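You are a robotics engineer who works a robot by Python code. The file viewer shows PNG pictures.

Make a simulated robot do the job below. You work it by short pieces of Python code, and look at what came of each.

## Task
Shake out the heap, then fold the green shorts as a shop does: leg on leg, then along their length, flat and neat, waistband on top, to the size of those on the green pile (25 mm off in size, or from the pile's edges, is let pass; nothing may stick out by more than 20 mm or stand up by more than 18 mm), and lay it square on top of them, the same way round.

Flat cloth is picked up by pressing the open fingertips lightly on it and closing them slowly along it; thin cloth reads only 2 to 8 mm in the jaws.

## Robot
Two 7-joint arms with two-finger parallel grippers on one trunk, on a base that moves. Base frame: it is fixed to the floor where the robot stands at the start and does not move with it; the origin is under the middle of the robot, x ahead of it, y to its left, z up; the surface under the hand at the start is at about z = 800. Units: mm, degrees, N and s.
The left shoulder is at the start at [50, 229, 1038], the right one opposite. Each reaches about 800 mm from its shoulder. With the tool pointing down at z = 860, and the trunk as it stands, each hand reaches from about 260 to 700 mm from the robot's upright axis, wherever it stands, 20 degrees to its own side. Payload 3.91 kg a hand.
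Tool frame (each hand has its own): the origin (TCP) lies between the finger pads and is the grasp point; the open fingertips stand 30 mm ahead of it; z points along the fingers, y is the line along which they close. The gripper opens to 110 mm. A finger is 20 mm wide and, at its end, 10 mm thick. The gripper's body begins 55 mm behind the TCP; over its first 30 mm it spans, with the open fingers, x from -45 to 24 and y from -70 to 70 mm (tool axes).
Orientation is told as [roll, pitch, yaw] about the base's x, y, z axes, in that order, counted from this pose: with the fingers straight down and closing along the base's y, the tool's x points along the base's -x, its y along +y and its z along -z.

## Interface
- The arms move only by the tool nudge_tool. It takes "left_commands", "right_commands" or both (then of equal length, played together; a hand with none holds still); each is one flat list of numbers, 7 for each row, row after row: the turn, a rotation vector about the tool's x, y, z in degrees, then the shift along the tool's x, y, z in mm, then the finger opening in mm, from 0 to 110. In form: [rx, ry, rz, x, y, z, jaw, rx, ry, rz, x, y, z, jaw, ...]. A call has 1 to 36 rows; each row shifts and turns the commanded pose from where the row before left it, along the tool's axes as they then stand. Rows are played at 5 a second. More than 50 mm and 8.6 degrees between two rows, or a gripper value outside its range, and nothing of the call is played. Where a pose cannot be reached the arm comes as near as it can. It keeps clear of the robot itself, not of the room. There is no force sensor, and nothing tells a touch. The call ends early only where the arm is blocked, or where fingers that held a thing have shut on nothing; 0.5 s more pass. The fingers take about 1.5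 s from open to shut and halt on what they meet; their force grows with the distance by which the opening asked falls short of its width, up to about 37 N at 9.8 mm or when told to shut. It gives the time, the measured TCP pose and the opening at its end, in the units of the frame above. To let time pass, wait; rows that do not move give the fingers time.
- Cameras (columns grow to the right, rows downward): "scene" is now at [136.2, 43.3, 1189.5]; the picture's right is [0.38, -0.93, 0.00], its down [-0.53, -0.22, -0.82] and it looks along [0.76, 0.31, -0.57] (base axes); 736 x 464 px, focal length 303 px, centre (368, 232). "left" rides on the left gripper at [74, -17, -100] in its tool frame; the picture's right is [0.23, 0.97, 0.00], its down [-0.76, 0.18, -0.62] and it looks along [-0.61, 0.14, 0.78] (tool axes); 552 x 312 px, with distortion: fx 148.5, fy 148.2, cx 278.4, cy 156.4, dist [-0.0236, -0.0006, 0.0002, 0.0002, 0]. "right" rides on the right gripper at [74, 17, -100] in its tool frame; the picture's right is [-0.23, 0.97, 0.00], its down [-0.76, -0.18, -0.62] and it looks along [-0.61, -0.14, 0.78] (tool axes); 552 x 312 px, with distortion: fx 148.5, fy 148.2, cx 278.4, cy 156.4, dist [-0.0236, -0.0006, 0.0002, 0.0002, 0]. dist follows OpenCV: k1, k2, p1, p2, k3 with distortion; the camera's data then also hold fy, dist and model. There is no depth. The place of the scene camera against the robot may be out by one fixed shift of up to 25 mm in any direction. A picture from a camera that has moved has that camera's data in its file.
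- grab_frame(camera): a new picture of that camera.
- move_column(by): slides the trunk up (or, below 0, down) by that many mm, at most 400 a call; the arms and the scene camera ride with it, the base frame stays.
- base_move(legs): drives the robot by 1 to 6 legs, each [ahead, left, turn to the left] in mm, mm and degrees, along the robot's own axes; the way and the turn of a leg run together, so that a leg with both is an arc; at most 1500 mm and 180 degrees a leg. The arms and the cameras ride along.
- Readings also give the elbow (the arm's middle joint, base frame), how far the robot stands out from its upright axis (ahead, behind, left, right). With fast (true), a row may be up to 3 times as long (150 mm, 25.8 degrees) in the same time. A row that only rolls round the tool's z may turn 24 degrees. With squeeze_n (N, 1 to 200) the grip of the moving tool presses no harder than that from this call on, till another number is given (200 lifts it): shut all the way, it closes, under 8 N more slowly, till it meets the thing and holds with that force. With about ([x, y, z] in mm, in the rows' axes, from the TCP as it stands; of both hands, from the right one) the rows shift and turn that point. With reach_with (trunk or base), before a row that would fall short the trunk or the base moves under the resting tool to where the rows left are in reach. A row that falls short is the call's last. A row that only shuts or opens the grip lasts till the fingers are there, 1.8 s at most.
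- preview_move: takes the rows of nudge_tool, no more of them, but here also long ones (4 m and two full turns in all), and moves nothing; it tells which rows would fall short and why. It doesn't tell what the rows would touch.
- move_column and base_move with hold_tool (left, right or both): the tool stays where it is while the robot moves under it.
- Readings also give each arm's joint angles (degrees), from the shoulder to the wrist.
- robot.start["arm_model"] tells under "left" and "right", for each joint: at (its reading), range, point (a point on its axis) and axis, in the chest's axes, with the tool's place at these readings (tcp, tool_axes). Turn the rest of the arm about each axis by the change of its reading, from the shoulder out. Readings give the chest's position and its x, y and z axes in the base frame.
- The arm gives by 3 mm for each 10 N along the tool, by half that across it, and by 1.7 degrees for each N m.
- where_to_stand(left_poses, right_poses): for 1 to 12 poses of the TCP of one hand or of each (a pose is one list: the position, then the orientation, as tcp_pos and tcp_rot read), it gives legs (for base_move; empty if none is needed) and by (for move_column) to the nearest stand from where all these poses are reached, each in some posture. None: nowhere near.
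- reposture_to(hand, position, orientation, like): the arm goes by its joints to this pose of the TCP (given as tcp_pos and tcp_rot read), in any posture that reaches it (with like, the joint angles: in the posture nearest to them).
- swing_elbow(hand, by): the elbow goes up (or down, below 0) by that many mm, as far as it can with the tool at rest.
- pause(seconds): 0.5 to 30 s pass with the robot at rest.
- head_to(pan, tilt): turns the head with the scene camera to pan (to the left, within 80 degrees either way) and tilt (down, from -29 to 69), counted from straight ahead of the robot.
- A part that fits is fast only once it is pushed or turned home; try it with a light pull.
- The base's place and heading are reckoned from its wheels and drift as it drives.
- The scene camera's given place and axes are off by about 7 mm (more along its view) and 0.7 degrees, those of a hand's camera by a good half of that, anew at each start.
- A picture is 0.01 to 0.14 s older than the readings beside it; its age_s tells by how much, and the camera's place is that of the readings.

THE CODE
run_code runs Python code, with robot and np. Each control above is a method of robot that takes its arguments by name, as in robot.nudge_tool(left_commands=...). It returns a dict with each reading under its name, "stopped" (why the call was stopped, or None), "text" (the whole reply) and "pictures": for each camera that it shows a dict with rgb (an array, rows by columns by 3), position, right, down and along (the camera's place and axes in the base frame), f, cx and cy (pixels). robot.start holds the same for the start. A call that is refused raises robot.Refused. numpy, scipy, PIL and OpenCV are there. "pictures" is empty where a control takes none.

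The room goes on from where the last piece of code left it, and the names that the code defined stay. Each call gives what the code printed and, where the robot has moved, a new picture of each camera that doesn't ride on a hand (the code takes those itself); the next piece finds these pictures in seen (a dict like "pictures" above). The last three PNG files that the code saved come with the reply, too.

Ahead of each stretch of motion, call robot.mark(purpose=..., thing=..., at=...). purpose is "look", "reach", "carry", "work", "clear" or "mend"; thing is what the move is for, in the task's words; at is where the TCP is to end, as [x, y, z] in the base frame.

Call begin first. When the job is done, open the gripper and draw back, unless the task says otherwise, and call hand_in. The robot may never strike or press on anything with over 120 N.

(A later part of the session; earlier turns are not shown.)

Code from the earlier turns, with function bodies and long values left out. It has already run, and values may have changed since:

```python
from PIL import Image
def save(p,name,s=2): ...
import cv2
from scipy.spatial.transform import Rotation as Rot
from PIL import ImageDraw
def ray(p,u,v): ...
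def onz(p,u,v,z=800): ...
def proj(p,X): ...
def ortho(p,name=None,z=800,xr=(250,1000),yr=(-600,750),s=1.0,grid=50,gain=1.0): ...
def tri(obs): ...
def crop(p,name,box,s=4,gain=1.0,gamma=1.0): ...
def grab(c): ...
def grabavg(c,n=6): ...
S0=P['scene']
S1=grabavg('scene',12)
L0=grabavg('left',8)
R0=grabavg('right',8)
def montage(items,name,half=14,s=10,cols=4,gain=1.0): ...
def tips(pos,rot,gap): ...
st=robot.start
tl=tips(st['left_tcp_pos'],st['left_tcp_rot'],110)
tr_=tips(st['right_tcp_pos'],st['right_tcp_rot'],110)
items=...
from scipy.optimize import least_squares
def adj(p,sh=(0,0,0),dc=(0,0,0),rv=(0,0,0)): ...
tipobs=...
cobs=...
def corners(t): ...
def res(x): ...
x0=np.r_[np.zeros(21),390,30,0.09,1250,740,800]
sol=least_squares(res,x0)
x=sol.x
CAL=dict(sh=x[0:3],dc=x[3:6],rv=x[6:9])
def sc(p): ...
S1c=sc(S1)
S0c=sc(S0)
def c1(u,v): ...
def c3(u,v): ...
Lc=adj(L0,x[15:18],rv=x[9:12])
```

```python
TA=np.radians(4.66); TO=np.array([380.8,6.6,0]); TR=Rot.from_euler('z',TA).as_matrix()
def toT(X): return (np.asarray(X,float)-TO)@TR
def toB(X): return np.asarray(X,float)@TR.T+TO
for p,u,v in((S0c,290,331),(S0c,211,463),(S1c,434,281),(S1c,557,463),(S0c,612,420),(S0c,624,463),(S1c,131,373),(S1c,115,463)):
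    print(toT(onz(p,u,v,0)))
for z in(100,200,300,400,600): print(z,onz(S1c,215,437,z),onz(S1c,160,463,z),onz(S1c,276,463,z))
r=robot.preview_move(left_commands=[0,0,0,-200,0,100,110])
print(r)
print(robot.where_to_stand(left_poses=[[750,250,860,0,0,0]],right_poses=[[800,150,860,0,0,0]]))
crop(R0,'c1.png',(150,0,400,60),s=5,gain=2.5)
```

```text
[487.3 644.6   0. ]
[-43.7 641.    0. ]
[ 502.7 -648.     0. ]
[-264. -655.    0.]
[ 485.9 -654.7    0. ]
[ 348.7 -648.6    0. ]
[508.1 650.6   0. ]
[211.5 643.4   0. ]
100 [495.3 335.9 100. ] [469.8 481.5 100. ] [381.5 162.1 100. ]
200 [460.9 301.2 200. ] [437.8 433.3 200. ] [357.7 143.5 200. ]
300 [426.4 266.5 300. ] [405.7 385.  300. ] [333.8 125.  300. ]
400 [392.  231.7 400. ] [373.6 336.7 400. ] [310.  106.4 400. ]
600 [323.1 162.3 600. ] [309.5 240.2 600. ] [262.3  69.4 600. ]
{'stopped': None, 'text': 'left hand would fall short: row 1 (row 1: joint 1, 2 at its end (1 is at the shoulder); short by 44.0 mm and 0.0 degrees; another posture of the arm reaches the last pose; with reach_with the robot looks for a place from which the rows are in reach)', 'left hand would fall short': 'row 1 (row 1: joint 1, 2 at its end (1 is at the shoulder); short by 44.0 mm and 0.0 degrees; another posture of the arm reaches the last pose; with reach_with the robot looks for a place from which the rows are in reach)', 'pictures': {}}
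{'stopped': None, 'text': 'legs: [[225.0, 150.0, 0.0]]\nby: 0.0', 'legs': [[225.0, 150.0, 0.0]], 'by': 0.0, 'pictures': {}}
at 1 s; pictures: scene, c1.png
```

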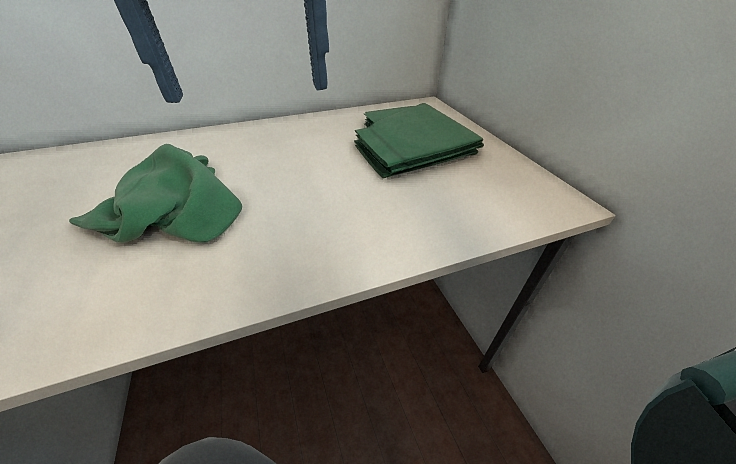

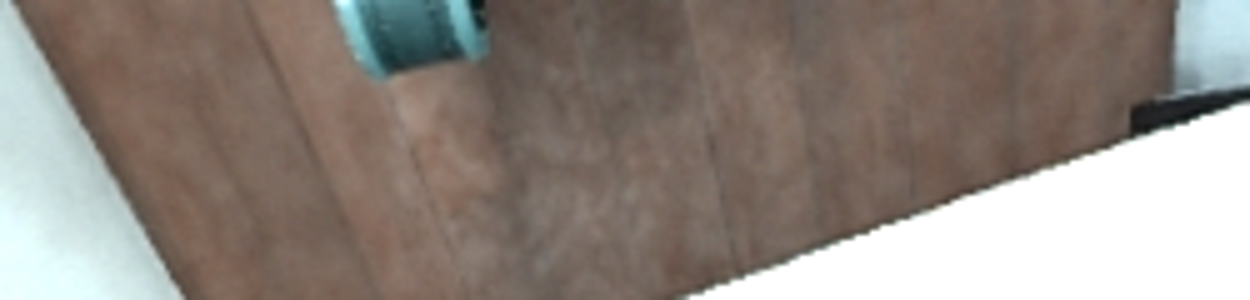

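```python
AM=robot.start['arm_model']
def fk(h,q,full=False):
    m=AM[h]; T=np.eye(4); pts=[]
    for i in range(7):
        a=np.array(m['axis'][i]);a=a/np.linalg.norm(a);p=np.array(m['point'][i])
        pts.append(T[:3,:3]@p+T[:3,3])
        R=Rot.from_rotvec(a*np.radians(q[i]-m['at'][i])).as_matrix()
        G=np.eye(4);G[:3,:3]=R;G[:3,3]=p-R@p;T=T@G
    pos=T[:3,:3]@np.array(m['tcp'])+T[:3,3]; R=T[:3,:3]@np.array(m['tool_axes']).T
    return (pos,R,pts) if full else (pos,R)
for h in('left','right'):
    print(h,[np.round(a,2) for a in fk(h,np.zeros(7),True)])
tgt=toB([-225,80,0]); print(tgt)
robot.mark(purpose='reach',thing='heap of green shorts',at=[560,430,1240])
r=robot.base_move(legs=[[float(tgt[0]),float(tgt[1]),4.5]])
print(r['text'])
r=robot.move_column(by=200)
r=robot.head_to(pan=5,tilt=54)
print(r['text'])
S2=sc(grabavg('scene',8));L2=grabavg('left',8);R2=grabavg('right',8)
save(S2,'s.png');save(L2,'l.png');save(R2,'r.png')
```

```text
left [array([  50.1,  228.9, -800.1]), array([[-1.,  0., -0.],
       [ 0.,  1., -0.],
       [ 0., -0., -1.]]), array([[  50. ,  164.6,    0. ],
       [  50. ,  229. ,    0. ],
       [  50. ,  229. ,  -93. ],
       [  70. ,  229. , -310.1],
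       [  50.1,  228.9, -406.1],
       [  50.1,  228.9, -610.1],
       [  50.1,  228.9, -665.1]])]
right [array([  49.9, -229.2, -799.9]), array([[-1., -0.,  0.],
       [-0.,  1., -0.],
       [-0., -0., -1.]]), array([[  50. , -164.6,    0. ],
       [  50. , -229. ,    0. ],
       [  50. , -229. ,  -93. ],
       [  70. , -229.1, -310. ],
       [  50. , -229.1, -405.9],
       [  50. , -229.1, -609.9],
       [  49.9, -229.1, -664.9]])]
[150.   68.1   0. ]
time_s: 3.1
left_tcp_pos: [549.7, 431.4, 1042.5]
left_tcp_rot: [0.0, -0.1, 4.9]
left_finger_gap: 110.0
left_joint angles: [-26.2, 133.0, 36.4, 95.8, 127.6, -88.3, 28.3]
left_elbow: [267.0, 535.0, 1228.1]
right_tcp_pos: [558.6, 99.8, 1117.6]
right_tcp_rot: [-0.1, 0.0, 5.0]
right_finger_gap: 110.0
right_joint angles: [135.0, 11.4, -102.3, 77.3, -46.7, 98.0, -115.8]
right_elbow: [440.1, -170.9, 1253.0]
trunk travel left (down, up): [-258.0, 245.0]
robot x, y, heading: [141.7, 76.3, 4.9]
stands out: [480.0, 300.0, 520.0, 340.0]
chest position: [146.2, 75.2, 1038.2]
chest axes: [[0.9961, 0.0887, -0.0003], [-0.0887, 0.9961, -0.0002], [0.0003, 0.0002, 1.0]]
head pan, tilt: [-15.0, 42.0]
time_s: 7.3
left_tcp_pos: [550.1, 431.7, 1242.1]
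left_tcp_rot: [0.1, -0.1, 4.9]
left_finger_gap: 110.0
left_joint angles: [-26.1, 133.1, 36.3, 95.7, 127.7, -88.4, 28.2]
left_elbow: [268.0, 534.9, 1428.0]
right_tcp_pos: [558.6, 100.1, 1317.5]
right_tcp_rot: [0.0, 0.0, 5.0]
right_finger_gap: 110.0
right_joint angles: [135.1, 11.4, -102.3, 77.3, -46.6, 98.0, -115.8]
right_elbow: [439.9, -170.1, 1452.0]
trunk travel left (down, up): [-458.0, 45.0]
robot x, y, heading: [142.2, 76.6, 4.9]
stands out: [480.0, 300.0, 520.0, 340.0]
chest position: [146.7, 75.4, 1237.2]
chest axes: [[0.996, 0.0888, 0.0], [-0.0888, 0.996, 0.0], [0.0, 0.0, 1.0]]
head pan, tilt: [4.9, 54.1]
at 7 s; pictures: scene, s.png, l.png, r.png
```

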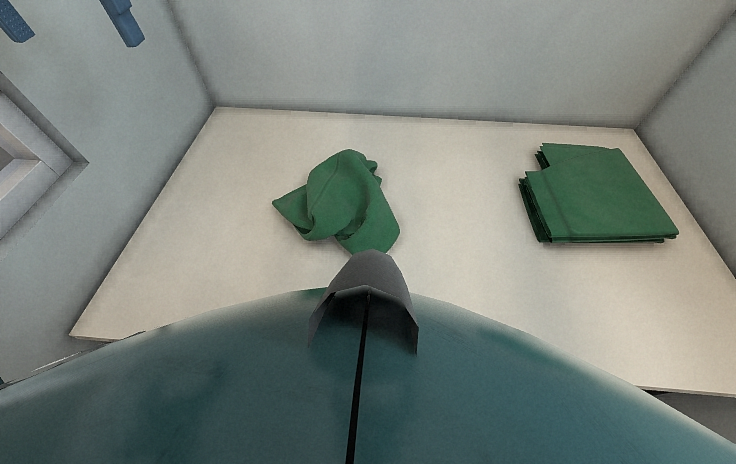

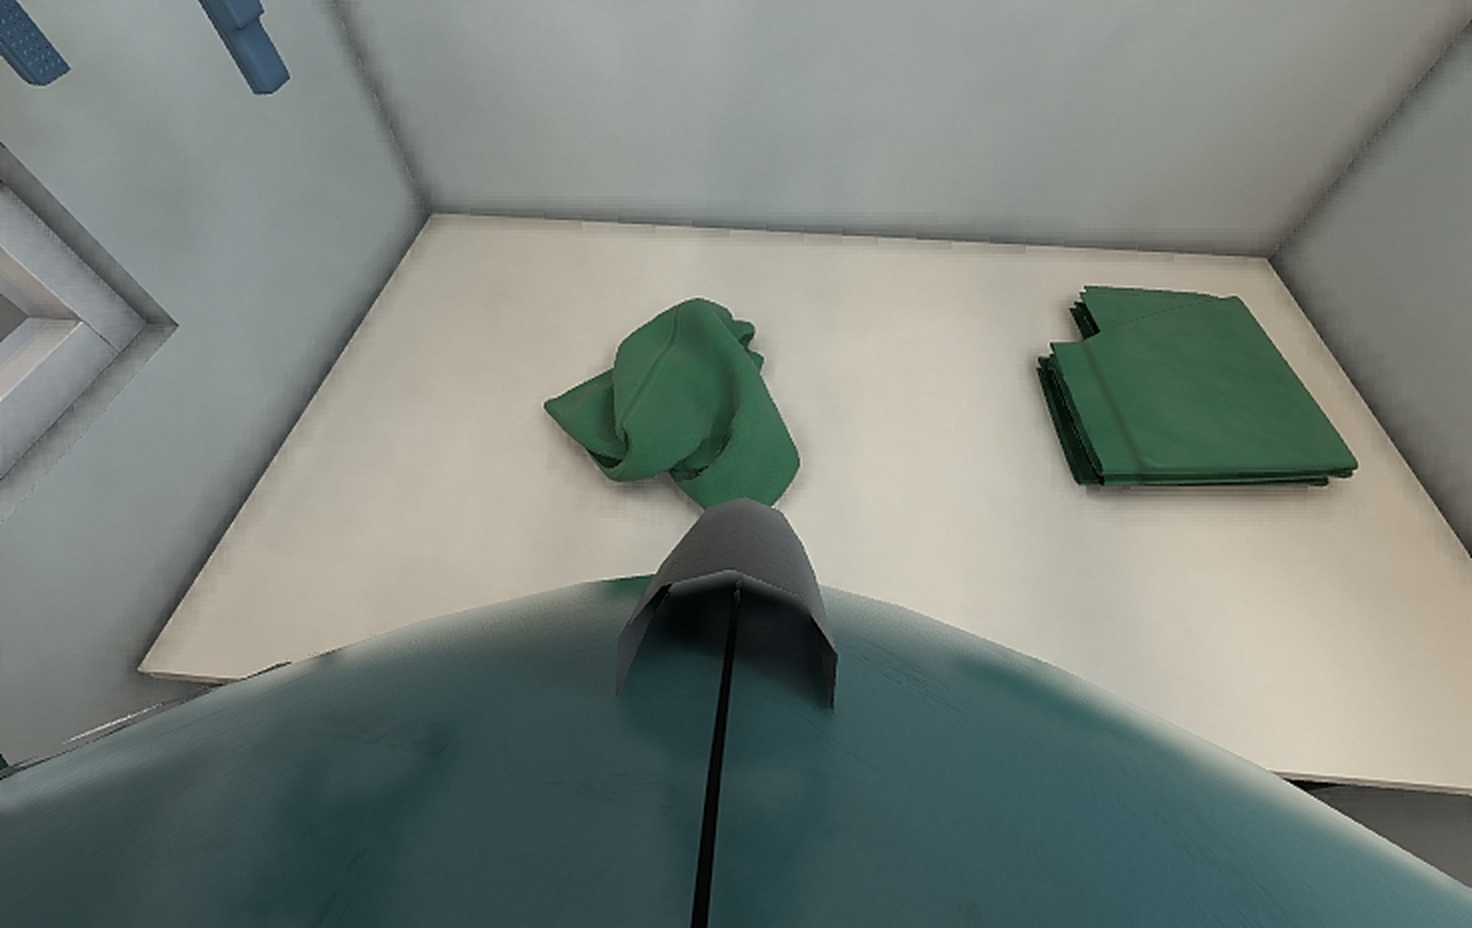

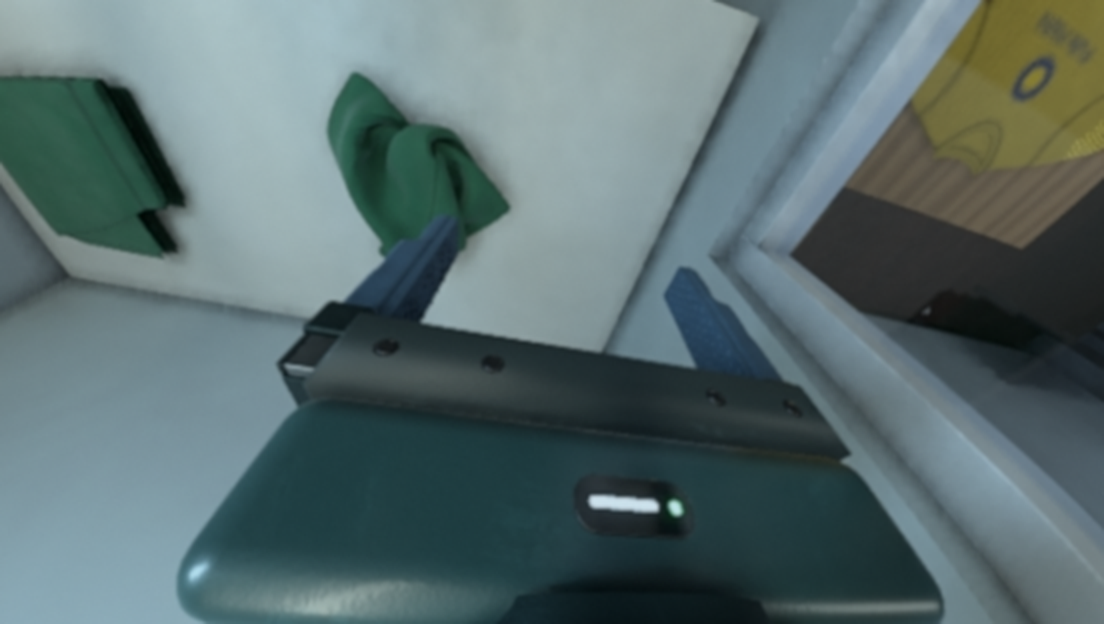

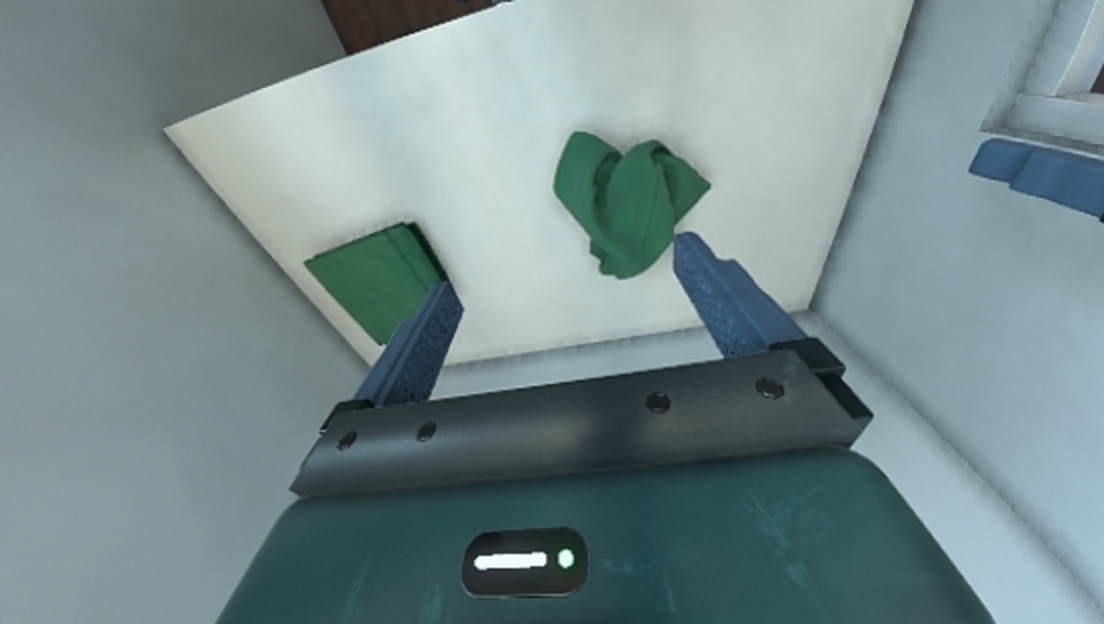

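```python
print({k:v for k,v in S2.items() if k!='rgb'})
robot.mark(purpose='look',thing='heap of green shorts',at=[550,432,1242])
r=robot.head_to(pan=5,tilt=41)
S3r=grabavg('scene',16);S3=sc(S3r)
print({k:v for k,v in S3.items() if k!='rgb'})
def enh(p,name,box,s=8,lo=None,hi=None):
    a=p['rgb'][box[1]:box[3],box[0]:box[2]].astype(np.float32)
    g=a.mean(2); m=(a[...,1]>a[...,0]*1.25)&(a[...,1]>a[...,2]*1.05)
    if lo is None: lo,hi=np.percentile(g[m],[2,99]) if m.sum()>50 else (0,255)
    b=np.clip((a-lo*0.7)/(hi*1.45-lo*0.7),0,1)*255
    b=cv2.resize(b,None,fx=s,fy=s,interpolation=cv2.INTER_CUBIC)
    Image.fromarray(np.clip(b,0,255).astype(np.uint8)).save(name)
enh(S3,'c1.png',(255,200,425,345))
R2=grabavg('right',16);L2=grabavg('left',16)
enh(R2,'c2.png',(265,55,365,150),s=11)
enh(L2,'c3.png',(155,25,265,135),s=9)
```

```text
{'position': array([ 259.5,   83.4, 1353. ]), 'right': array([ 0.2, -1. ,  0. ]), 'down': array([-0.8, -0.1, -0.6]), 'along': array([ 0.6,  0.1, -0.8]), 'f': 303.4, 'cx': 368.0, 'cy': 232.0, 'age_s': 0.104}
{'position': array([ 275.7,   86.2, 1375.4]), 'right': array([ 0.2, -1. ,  0. ]), 'down': array([-0.7, -0.1, -0.7]), 'along': array([ 0.7,  0.1, -0.7]), 'f': 303.4, 'cx': 368.0, 'cy': 232.0, 'age_s': 0.093}
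at 8 s; pictures: scene, c1.png, c2.png, c3.png
```

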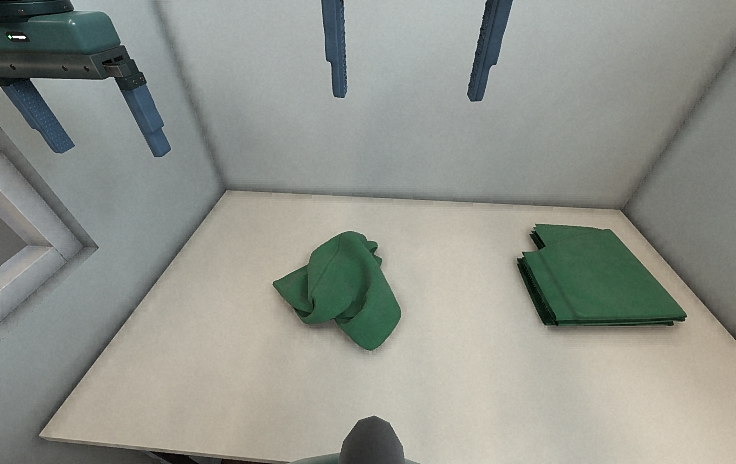

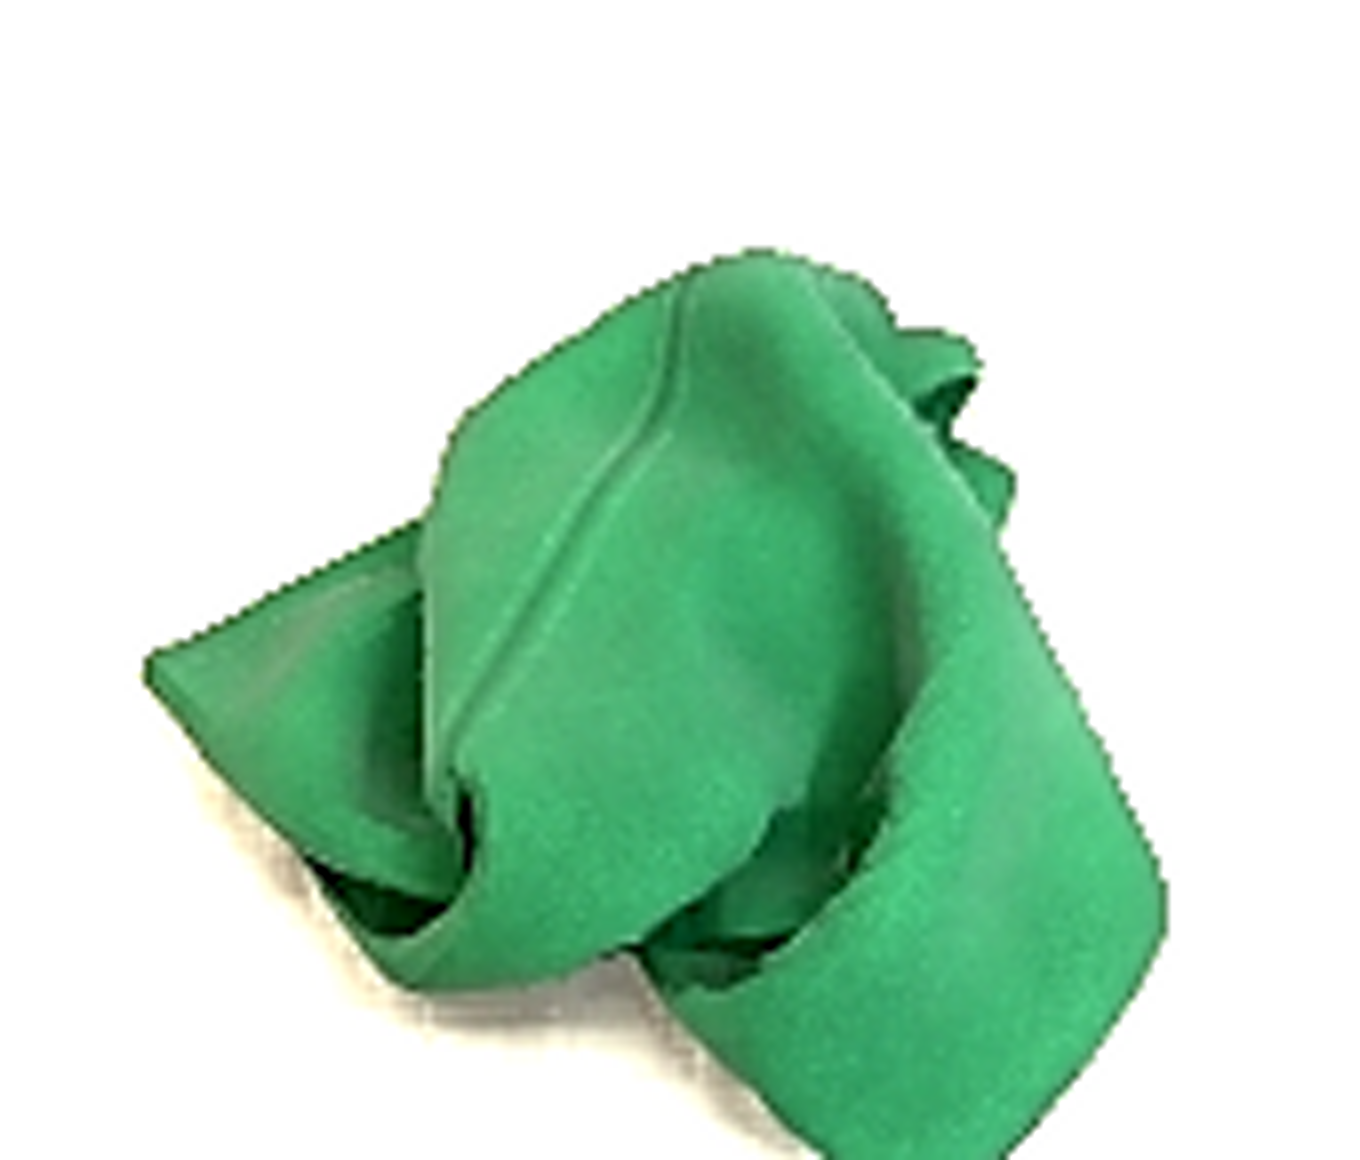

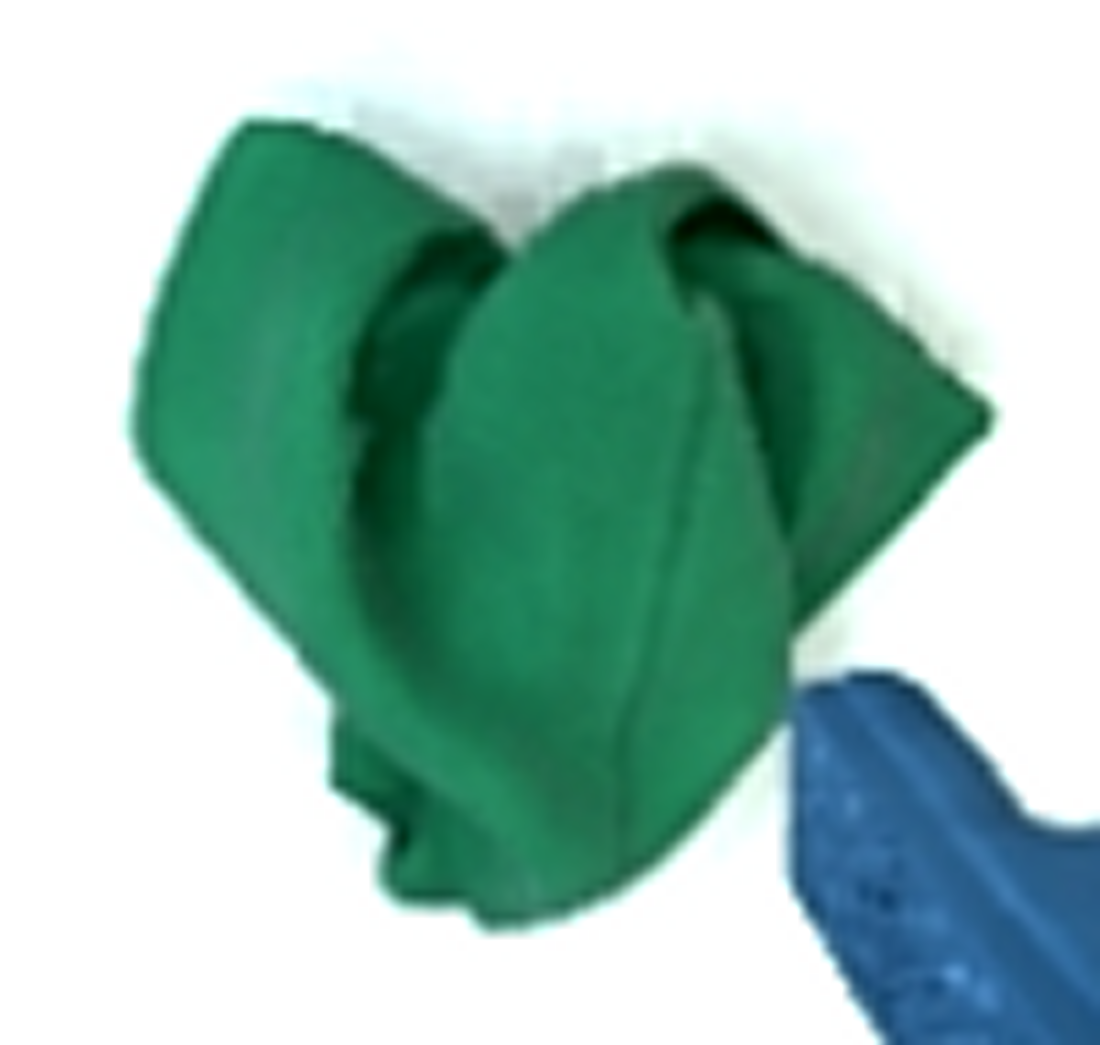

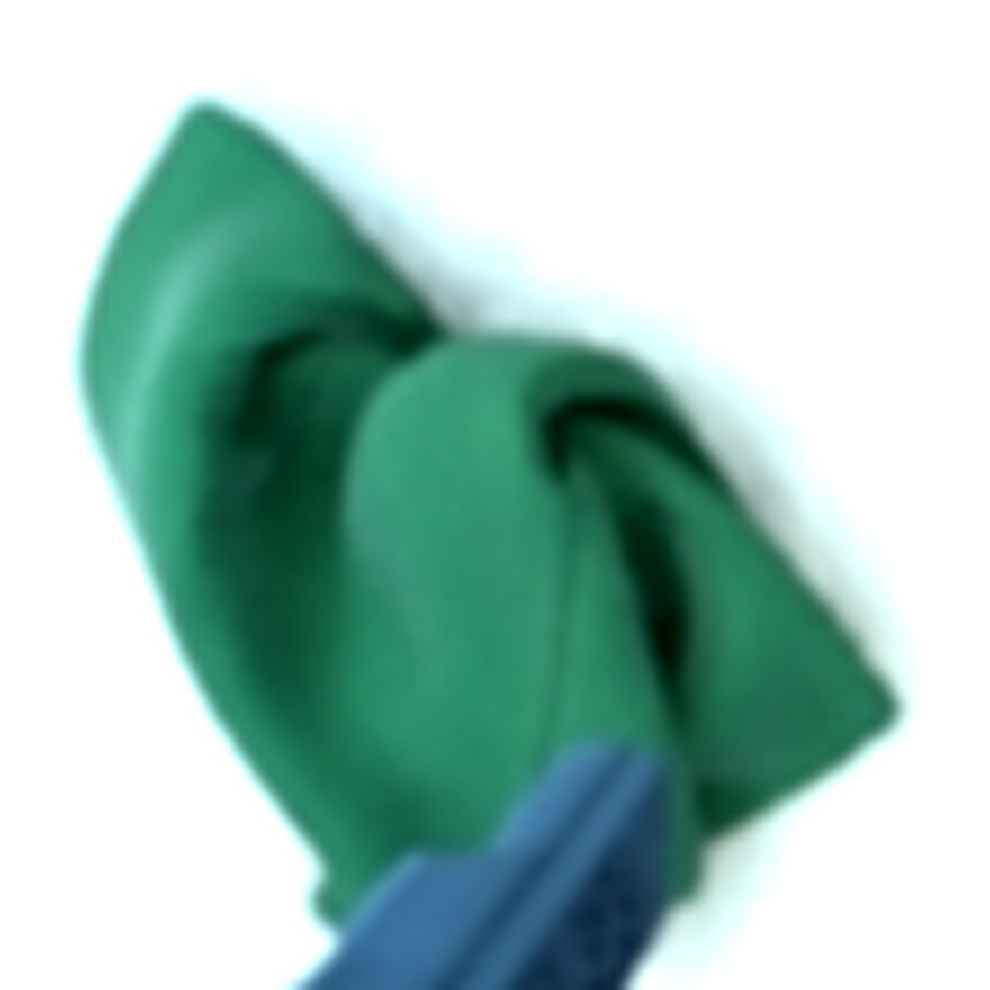

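```python
def state():
    r=robot.grab_frame(camera='left'); return r
r=state(); print(r.keys())
S2r=adj(S2,sh=-CAL['sh'])  # not used
lp,lr,rp,rr_=[550.1,431.7,1242.1],[0.1,-0.1,4.9],[558.6,100.1,1317.5],[0,0,5.0]
tl3=tips(lp,lr,110);tr3=tips(rp,rr_,110)
items=[(S3,*map(float,proj(S3,t))) for t in tl3+tr3]
items+=[(S3,39,435),(S3,226,190),(S3,621,209),(L2,379,9),(L2,33,139),(R2,81,64),(R2,404,154)]
montage(items,'m1.png',half=14,s=11)
```

```text
dict_keys(['stopped', 'text', 'taken', 'pictures'])
at 8 s; pictures: m1.png
```

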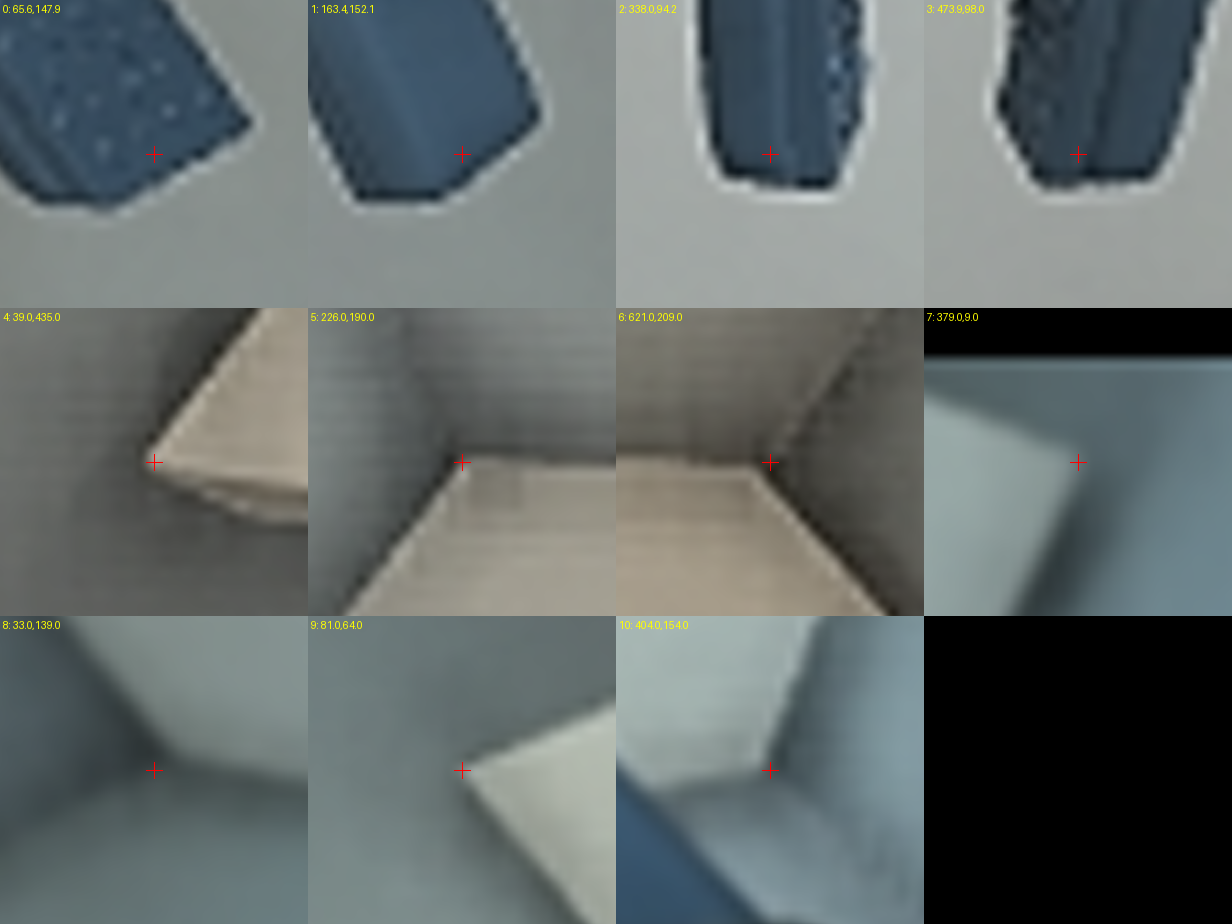

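```python
tipobs2=tipobs+[(S3r,tl3[0],63.9,148.9),(S3r,tl3[1],161.4,152.6),(S3r,tr3[0],339.8,94.0),(S3r,tr3[1],474.5,97.5)]
tiph=['l','l','r','r','r','r','l','l','r','r']
cobs2=[(0,)+c for c in cobs]+[(1,0,'s',S3r,38,435.2),(1,3,'s',S3r,225.8,189.4),(1,2,'s',S3r,619.8,209.2),(1,0,'l',L2,379.3,8.7),(1,2,'l',L2,34.7,138.2),(1,1,'r',R2,81,64.2),(1,3,'r',R2,403.5,153.7)]
def res(x):
    sh,dc,rv,rl,rr,dl,dr,t,dt=x[0:3],x[3:6],x[6:9],x[9:12],x[12:15],x[15:18],x[18:21],x[21:27],x[27:30]
    out=[]
    for i,(p,X,u,v) in enumerate(tipobs2):
        a,b=proj(adj(p,sh,dc,rv),X+(dl if tiph[i]=='l' else dr)); out+=[(a-u)/1.0,(b-v)/1.0]
    C=[corners(t),corners(t+np.r_[dt,0,0,0])]
    for s_,i,k,p,u,v in cobs2:
        q=adj(p,sh,dc,rv) if k=='s' else adj(p,dl if k=='l' else dr,rv=rl if k=='l' else rr)
        a,b=proj(q,C[s_][i]); out+=[(a-u)/0.7,(b-v)/0.7]
    out+=list(sh/12)+list(dc/np.array([3,3,6]))+list(rv/0.5)+list(rl/0.5)+list(rr/0.5)+list(dl/2.5)+list(dr/2.5)+[(t[5]-800)/8]+list(dt/np.array([8,8,0.02]))
    return np.array(out,float)
sol=least_squares(res,np.r_[x[:27],0,0,0]);x=sol.x
print(x[:21].reshape(-1,3),x[21:],np.degrees(x[23]),np.degrees(x[29]));print(sol.fun)
print('sd',np.sqrt(np.diag(np.linalg.inv(sol.jac.T@sol.jac))))
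CAL=dict(sh=x[0:3],dc=x[3:6],rv=x[6:9]); HC={'left':x[9:12],'right':x[12:15]}
def hc(p,h): return adj(p,rv=HC[h])
TA=x[23]+x[29];TO=np.array([x[21]+x[27],x[22]+x[28],0]);TR=Rot.from_euler('z',TA).as_matrix();ZT=x[26]
S3=sc(S3r);R2c=hc(R2,'right');L2c=hc(L2,'left')
def cs(u,v): return (S3,255+u/8-.5,200+v/8-.5)
def cr(u,v): return (R2c,265+u/11-.5,55+v/11-.5)
def cl(u,v): return (L2c,155+u/9-.5,25+v/9-.5)
for n,o in dict(hem=[cs(145,670),cr(995,412),cl(900,705)],crotch=[cs(460,772),cr(700,292),cl(572,455)],bump1=[cs(975,370),cr(385,885)],bump2=[cs(1015,480),cr(335,775)],seamtop=[cs(690,280),cr(625,875)],seambend=[cs(665,405),cr(620,740)],right=[cs(1165,900),cr(135,440),cl(82,370)]).items():
    X,e=tri(o);print(n,toT(X),e)
```

```text
[[-7.4 -9.4  0.1]
 [ 1.5  0.9 -2.2]
 [-0.7  0.5  0.3]
 [-0.4 -0.1 -0.2]
 [ 0.   0.1 -0.2]
 [-0.4  2.7 -0.5]
 [ 0.7 -2.3  0.4]] [ 383.3    5.7    0.1 1267.9  712.6  801.5    1.2    1.6    0. ] 4.61862762382992 0.02411016971394222
[ 0.4 -0.3 -0.2  0.3  1.4 -0.1 -1.3 -0.7 -0.1  0.8 -0.5 -0.3  0.5 -0.4  0.3  0.1  0.3  0.3  0.4  0.5 -1.1  0.  -0.   0.8  0.6 -0.4  0.4  0.2 -0.6 -0.8  0.7
 -0.1  0.5  0.3 -0.9 -1.  -0.6 -0.3  0.6  0.7 -0.3  0.5 -0.9 -0.5  0.1 -0.4  1.  -0.1 -0.6  0.2 -0.6 -0.8  0.   0.5  0.3 -0.4 -1.4  1.1  0.6 -0.8 -0.3 -0.4
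  0.1  0.2 -0.4 -0.2  1.1 -0.2  0.3 -0.9  0.1  0.2  0.1  0.2  0. ]
sd [2.5 3.  3.8 2.  2.6 2.4 0.2 0.2 0.1 0.2 0.2 0.2 0.2 0.2 0.2 2.  1.9 1.8 2.  1.9 1.8 2.3 2.9 0.  6.7 3.7 2.8 1.3 1.7 0. ]
hem [326.9 348.  813. ] [1.9 0.7 1.6]
crotch [253.3 234.2 867.1] [7.7 2.2 6.5]
bump1 [469.5 111.6 818.1] [0.1 0.1]
bump2 [406.6  97.2 833.6] [1.5 1.5]
seamtop [460.1 202.6 859.7] [0.1 0.1]
seambend [399.  201.4 864.9] [1. 1.]
right [274.8  49.  808.4] [3.  1.7 1.9]
at 8 s; pictures: none, as the robot has not moved
```

```python
D0=np.diag([-1.,1,-1])
def Rrot(rot): return Rot.from_euler('xyz',rot,degrees=True).as_matrix()@D0
def rotR(R): return Rot.from_matrix(R@D0).as_euler('xyz',degrees=True)
def ori(yaw=0,lean=0,side=0,az=None):
    # table frame. yaw: turn about vertical; lean: fingers lean toward azimuth az (default = yaw direction)
    if az is None: az=yaw
    ax=Rot.from_euler('z',az,degrees=True).apply([0,-1,0])
    return TR@Rot.from_rotvec(ax*np.radians(lean)).as_matrix()@Rot.from_euler('z',yaw,degrees=True).as_matrix()@Rot.from_euler('x',side,degrees=True).as_matrix()@D0
CUR=dict(robot.head_to.__self__.start) if False else None
for X in(500,600,690,800):
    w=robot.where_to_stand(right_poses=[list(toB([X,0,840]))+[0,0,5]]);print(X,w['text'])
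RNG=np.array(AM['left']['range'])
def ik(h,pos,R,q0,ch,w=0.02):
    cp,cA=ch; p=(np.array(pos)-cp)@cA.T; Rc=cA@R
    q0=np.array(q0,float)
    def f(q):
        a,B=fk(h,q); return np.r_[a-p,Rot.from_matrix(B@Rc.T).as_rotvec()*300,(q-q0)*w]
    s=least_squares(f,np.clip(q0,RNG[:,0]+1,RNG[:,1]-1),bounds=(RNG[:,0]+.5,RNG[:,1]-.5))
    el=fk(h,s.x,True)[2][3]@cA+cp
    return s.x,np.linalg.norm(s.fun[:6]),toT(el)
CH=(np.array([146.7,75.4,1237.2]),np.array([[0.996,0.0888,0],[-0.0888,0.996,0],[0,0,1]]))
print(toT(CH[0]))
for h,sg in(('left',1),('right',-1)):
    for q in([30,20,0,60,0,-90,0],[30,20,0,60,0,90,0],[30,20,20,60,0,0,0]):
        print(h,q,*[np.round(a,1) for a in fk(h,q)[:1]],fk(h,q)[1][:,2])
```

```text
500 legs: [[0.0, 0.0, 60.0]]
by: -200.0
600 legs: None
by: None
690 legs: None
by: None
800 legs: None
by: None
[-231.5   87.1 1237.2]
left [30, 20, 0, 60, 0, -90, 0] [ 503.   448.4 -434.9] [-0.   0.3 -1. ]
left [30, 20, 0, 60, 0, 90, 0] [513.  335.9 -72.1] [ 0.  -0.3  1. ]
left [30, 20, 20, 60, 0, 0, 0] [ 647.1  564.3 -217.7] [0.9 0.4 0.1]
right [30, 20, 0, 60, 0, -90, 0] [ 502.8 -448.7 -434.9] [-0.  -0.3 -1. ]
right [30, 20, 0, 60, 0, 90, 0] [ 512.9 -336.1  -72.1] [0.  0.3 1. ]
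right [30, 20, 20, 60, 0, 0, 0] [ 646.9 -564.5 -217.7] [ 0.9 -0.4  0.1]
at 8 s; pictures: scene
```

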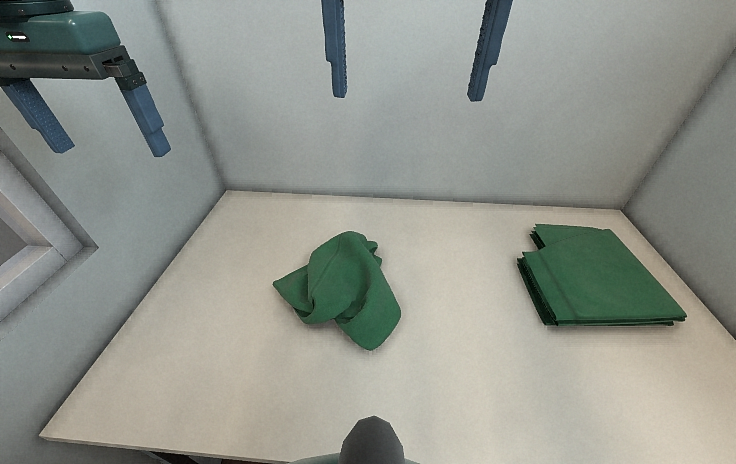

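```python
for X in(380,400,420,440,460,480):
    w=robot.where_to_stand(right_poses=[list(toB([X,-140,840]))+[0,0,5]],left_poses=[list(toB([X,315,840]))+[0,0,5]]);print(X,w['text'].replace('\n',' '))
for X in(500,520,540,560,580,600):
    rr=rotR(ori(0,45))
    w=robot.where_to_stand(right_poses=[list(toB([X,-140,840]))+list(rr)],left_poses=[list(toB([X,315,840]))+list(rr)]);print(X,w['text'].replace('\n',' '))
```

```text
380 legs: [[75.0, 0.0, 0.0]] by: -200.0
400 legs: [[75.0, 0.0, 0.0]] by: -200.0
420 legs: [[75.0, 0.0, 0.0]] by: -200.0
440 legs: [[75.0, 0.0, 0.0]] by: -200.0
460 legs: [[75.0, 0.0, 0.0]] by: -200.0
480 legs: None by: None
500 legs: [[75.0, 0.0, 0.0]] by: -200.0
520 legs: [[75.0, 0.0, 0.0]] by: -300.0
540 legs: [[75.0, 0.0, 0.0]] by: -300.0
560 legs: [[75.0, 0.0, 0.0]] by: -300.0
580 legs: [[75.0, 0.0, 0.0]] by: -200.0
600 legs: [[75.0, 0.0, 0.0]] by: -200.0
at 8 s; pictures: scene
```

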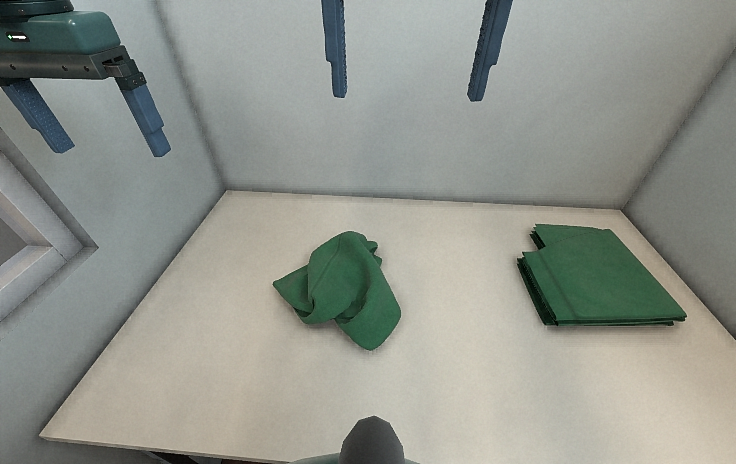

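```python
S0c=sc(S0)
print('window corner',toT(tri([(S0c,181,140),(S3,98,248)])[0]),tri([(S0c,181,140),(S3,98,248)])[1], toT(tri([(S0c,181,140),(S3,98,248),(L2c,355,128)])[0]))
def chest_at(X,Y,z): return (toB([X,Y,z]),TR.T)
for z in(1237,1180,1140):
    ch=chest_at(-176,-5,z)
    for pos,R in(([440,60,930],ori(90,15,az=-10)),([460,110,835],ori(90,15,az=-10)),([460,110,835],ori(60,25,az=-10)),([460,110,835],ori(90,0,az=-10))):
        print(z,pos,*ik('left',toB(pos),R,[50,20,-20,50,20,-70,0],ch))
ch=chest_at(-176,-5,1200)
print(*ik('right',toB([200,-150,1050]),ori(20,30),[30,20,-20,80,20,-70,0],ch))
```

```text
window corner [272.2 645.1 959.7] [0.4 0.4] [276.  651.9 956.8]
1237 [440, 60, 930] [ 47.3 -15.   -6.6  57.4  -6.4 -91.2 103.9] 0.011022020807698898 [ 107.2  141.6 1048.9]
1237 [460, 110, 835] [ 49.1  -7.9  -8.8  38.    1.1 -72.6 101.7] 0.012506615708590818 [ 118.7  178.4 1051.1]
1237 [460, 110, 835] [ 39.9  -6.5 -10.   52.2   0.6 -67.5  72. ] 0.00965782712492231 [  86.7  185.3 1013.8]
1237 [460, 110, 835] [ 66.4  -9.2 -19.1   7.5  14.4 -72.1 102. ] 19.040897151258186 [ 161.   168.2 1132. ]
1180 [440, 60, 930] [ 51.1 -16.1  -5.5  61.6  -7.1 -99.2 103.2] 0.010694623491140975 [ 118.   136.3 1008.8]
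1180 [460, 110, 835] [ 48.7  -9.   -6.   49.3  -1.5 -83.6 100.5] 0.010810808367324808 [117.1 173.6 993.2]
1180 [460, 110, 835] [ 40.8  -6.9  -9.2  61.5   0.2 -77.8  71.6] 0.009077990772303866 [ 90.  183.6 960.3]
1180 [460, 110, 835] [ 71.6  -9.4 -19.2   7.6  15.5 -78.6 102.1] 4.6093340543650845 [ 169.1  166.7 1101.5]
1140 [440, 60, 930] [  54.7  -16.7   -4.8   63.    -7.3 -104.1  103. ] 0.010569496050943839 [127.6 133.4 985. ]
1140 [460, 110, 835] [ 50.2  -9.7  -4.9  54.3  -2.5 -90.1  99.9] 0.01044241165416541 [121.3 170.1 959.7]
1140 [460, 110, 835] [ 42.7  -7.2  -8.8  66.    0.1 -84.1  71.5] 0.008927898791248046 [ 96.9 182.1 927.6]
1140 [460, 110, 835] [ 69.4  -8.4 -15.3  19.6  11.4 -88.9 103. ] 0.023190701119130054 [ 167.2  173.6 1050.4]
[  41.2   34.4  -33.5  140.7   49.3 -114.5   45.2] 0.0191008956309064 [  59.1 -400.  1013.7]
at 8 s; pictures: none, as the robot has not moved
```

```python
ST={}
def upd(r,show=True):
    ST.update({k:v for k,v in r.items() if k not in('pictures','text')})
    if r.get('stopped'): print('STOPPED',r['stopped'])
    for k in r:
        if 'short' in k: print(k,r[k])
    if show:
        for h in('left','right'):
            R=TR.T@Rrot(ST[h+'_tcp_rot'])
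            print(h,'T',toT(ST[h+'_tcp_pos']),'z',np.round(R[:,2],2).tolist(),'y',np.round(R[:,1],2).tolist(),'gap',ST[h+'_finger_gap'],'q',np.round(ST[h+'_joint angles']).astype(int).tolist(),'elb',toT(ST[h+'_elbow']).round())
        print('t',ST['time_s'],'chest',toT(ST['chest position']),'head',ST['head pan, tilt'],'out',ST['stands out'])
    return r
def chest(): return (np.array(ST['chest position']),np.array(ST['chest axes']))
def mark(purpose,thing,at): robot.mark(purpose=purpose,thing=thing,at=[float(v) for v in toB(at).round(1)])
def repost(h,pos,R,seed):
    q,e,el=ik(h,toB(pos),R,seed,chest()); print('plan',q,e,el)
    return upd(robot.reposture_to(hand=h,position=[float(v) for v in toB(pos)],orientation=[float(v) for v in rotR(R)],like=[float(v) for v in q]))
mark('reach','waistband of the green shorts',[430,70,960])
r=upd(robot.base_move(legs=[[52,-95,-0.2]]))
# joint-space sweep check for both arms
for h,pos,R,seed in(('right',[250,-220,1130],ori(40,55),[30,20,-20,80,20,-50,0]),('left',[430,70,960],ori(90,15,az=-10),[50,0,-10,60,0,-90,100])):
    q,e,el=ik(h,toB(pos),R,seed,chest()); print(h,q,e,el)
    q0=np.array(ST[h+'_joint angles']);cp,cA=chest()
    for s in np.linspace(0,1,9):
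        a,B,pts=fk(h,q0+(q-q0)*s,True); print('  ',toT(a@cA+cp).round(),toT(pts[3]@cA+cp).round(),toT(pts[5]@cA+cp).round())
```

```text
left T [ 252.2  309.5 1242.7] z [0.0, 0.0, -1.0] y [-0.0, 1.0, 0.0] gap 110.0 q [-26, 133, 36, 96, 128, -88, 28] elb [ -21.  438. 1428.]
right T [ 233.9  -21.6 1317.4] z [-0.0, 0.0, -1.0] y [-0.01, 1.0, 0.0] gap 110.0 q [135, 11, -102, 77, -47, 98, -116] elb [  92. -280. 1452.]
t 9.8 chest [-178.8  -12.4 1237.3] head [4.9, 41.0] out [480.0, 300.0, 520.0, 340.0]
right [ 18.   42.9   1.6 135.2  65.1 -81.5   2.2] 0.01004107015482438 [ -36.8 -451.4 1026.9]
   [ 234.  -22. 1318.] [  94. -282. 1452.] [ 234.  -22. 1508.]
   [ 179.   72. 1309.] [ 136. -302. 1391.] [ 240.  -28. 1458.]
   [ 150.  109. 1373.] [ 160. -323. 1323.] [ 241.  -51. 1420.]
   [ 181.   83. 1445.] [ 165. -345. 1251.] [ 242.  -88. 1388.]
   [ 254.   16. 1468.] [ 152. -367. 1183.] [ 238. -136. 1355.]
   [ 324.  -62. 1424.] [ 121. -389. 1122.] [ 228. -189. 1320.]
   [ 353. -129. 1331.] [  76. -410. 1074.] [ 206. -241. 1286.]
   [ 326. -180. 1224.] [  22. -431. 1042.] [ 173. -286. 1258.]
   [ 250. -220. 1130.] [ -37. -451. 1027.] [ 131. -320. 1239.]
left [ 47.8 -10.5 -12.2  63.9   0.7 -97.5 106. ] 0.0015541263940707724 [ 108.   158.2 1047.4]
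   [ 252.  309. 1242.] [ -20.  436. 1429.] [ 252.  309. 1432.]
   [ 250.  442. 1241.] [ -75.  494. 1368.] [ 215.  441. 1428.]
   [ 231.  544. 1187.] [-108.  524. 1282.] [ 179.  542. 1370.]
   [ 220.  591. 1093.] [-112.  523. 1187.] [ 166.  593. 1275.]
   [237. 574. 987.] [ -86.  491. 1099.] [ 190.  586. 1171.]
   [283. 496. 903.] [ -37.  432. 1034.] [ 246.  520. 1088.]
   [344. 373. 865.] [  23.  351. 1003.] [ 315.  401. 1051.]
   [400. 225. 885.] [  76.  257. 1009.] [ 370.  247. 1072.]
   [430.  70. 960.] [ 108.  158. 1047.] [ 382.   78. 1144.]
at 10 s; pictures: scene
```

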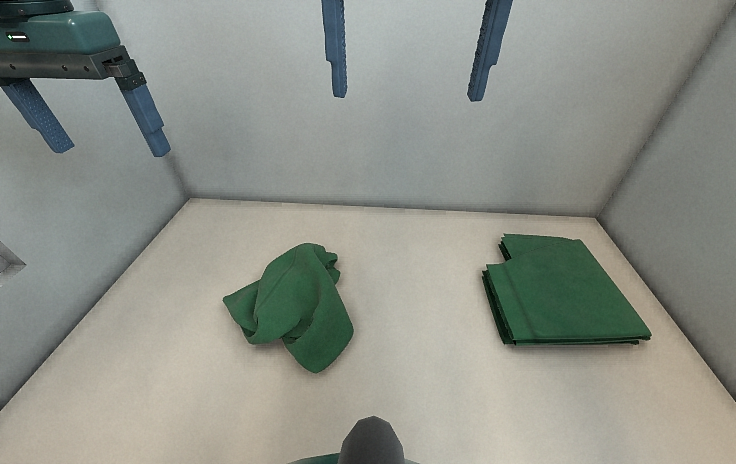

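```python
mark('reach','green shorts (ready for the second waistband corner)',[270,-220,1110])
try:
    r=repost('right',[270,-220,1110],ori(35,50),[18,35,0,125,55,-80,0])
except robot.Refused as e: print('refused',e)
# search a left target whose joint line stays close to the straight line
h='left';q0=np.array(ST[h+'_joint angles']);cp,cA=chest();p0=toT(ST['left_tcp_pos'])
for pos,R in(([430,70,960],ori(90,15,az=-10)),([400,70,1000],ori(80,15,az=-10))):
  for seed in([50,0,-10,60,0,-90,100],[70,10,-60,60,50,-90,100],[80,15,-80,60,70,-90,100],[90,15,-95,60,90,-80,100]):
    q,e,el=ik(h,toB(pos),R,seed,chest());pp=np.array([toT(fk(h,q0+(q-q0)*s)[0]@cA+cp) for s in np.linspace(0,1,15)])
    d=(np.array(pos)-p0);d/=np.linalg.norm(d)
    print(pos,q,el,'dev',np.linalg.norm(np.cross(pp-p0,d),axis=1).max().round(),'maxY',pp[:,1].max().round(),'minz',pp[:,2].min().round())
```

```text
plan [ 21.8  37.4  -3.1 132.   56.1 -88.5   4.3] 0.0019622987116579642 [ -15.7 -427.4 1014.8]
left T [ 251.1  310.7 1242.3] z [0.0, 0.0, -1.0] y [-0.0, 1.0, 0.0] gap 110.0 q [-26, 133, 36, 96, 128, -88, 28] elb [ -22.  438. 1428.]
right T [ 270.8 -220.3 1109.8] z [0.62, 0.44, -0.64] y [-0.57, 0.82, 0.0] gap 110.0 q [34, 65, -27, 131, 65, -62, 19] elb [ -35. -517. 1132.]
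t 14.6 chest [-180.2  -11.  1237.3] head [4.9, 41.0] out [510.0, 300.0, 520.0, 580.0]
[430, 70, 960] [ 48.1 -10.6 -12.2  63.3   0.6 -97.3 106. ] [ 107.7  158.6 1048.7] dev 375.0 maxY 594.0 minz 864.0
[430, 70, 960] [ 61.9  10.3 -55.4  63.3  44.3 -87.2 129.9] [ 144.9  259.4 1102.3] dev 329.0 maxY 554.0 minz 890.0
[430, 70, 960] [ 72.1  14.8 -75.8  63.3  61.4 -78.3 136.7] [ 159.2  280.8 1148.2] dev 313.0 maxY 540.0 minz 898.0
[430, 70, 960] [ 83.3  15.5 -96.9  63.3  78.2 -67.8 140.8] [ 169.4  284.1 1199.4] dev 296.0 maxY 525.0 minz 902.0
[400, 70, 1000] [  46.2   -9.   -15.4   75.7    3.3 -107.5   98.7] [ 102.4  166.2 1039.9] dev 348.0 maxY 565.0 minz 896.0
[400, 70, 1000] [ 62.7  14.4 -55.4  75.7  47.1 -94.7 125.8] [ 143.3  281.6 1107.6] dev 299.0 maxY 531.0 minz 931.0
[400, 70, 1000] [ 74.4  19.6 -75.3  75.7  63.2 -84.2 133.1] [ 156.5  306.3 1162.1] dev 283.0 maxY 519.0 minz 943.0
[400, 70, 1000] [ 87.4  20.6 -96.   75.7  78.3 -72.3 137.4] [ 164.4  310.7 1221.8] dev 266.0 maxY 506.0 minz 950.0
at 15 s; pictures: scene
```

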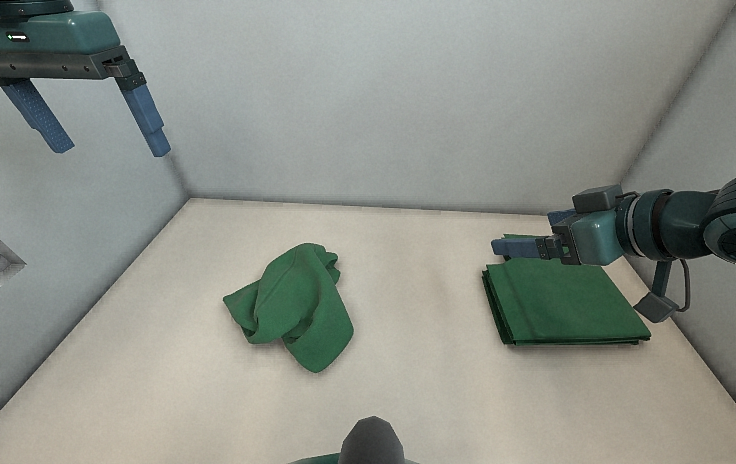

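```python
mark('reach','waistband of the green shorts',[420,70,990])
try:
    r=repost('left',[420,70,990],ori(80,15,az=-10),[62,12,-55,70,45,-90,125])
except robot.Refused as e: print('refused',e)
L=hc(grabavg('left',8),'left');R_=hc(grabavg('right',8),'right');S=sc(grabavg('scene',8))
save(L,'l.png',2.5);save(R_,'r.png',2)
```

```text
plan [ 63.5  12.  -55.1  68.6  46.1 -91.7 122.3] 0.0005683470232816196 [ 147.4  268.8 1110.7]
left T [419.   70.  990.1] z [0.26, -0.04, -0.97] y [-0.95, 0.17, -0.26] gap 110.0 q [62, 11, -53, 69, 44, -93, 121] elb [ 146.  266. 1106.]
right T [ 270.5 -220.4 1110.2] z [0.63, 0.44, -0.64] y [-0.57, 0.82, 0.0] gap 110.0 q [33, 64, -26, 131, 65, -63, 18] elb [ -35. -515. 1129.]
t 19.1 chest [-180.3  -11.  1237.8] head [4.9, 41.0] out [670.0, 300.0, 350.0, 580.0]
at 19 s; pictures: scene, l.png, r.png
```

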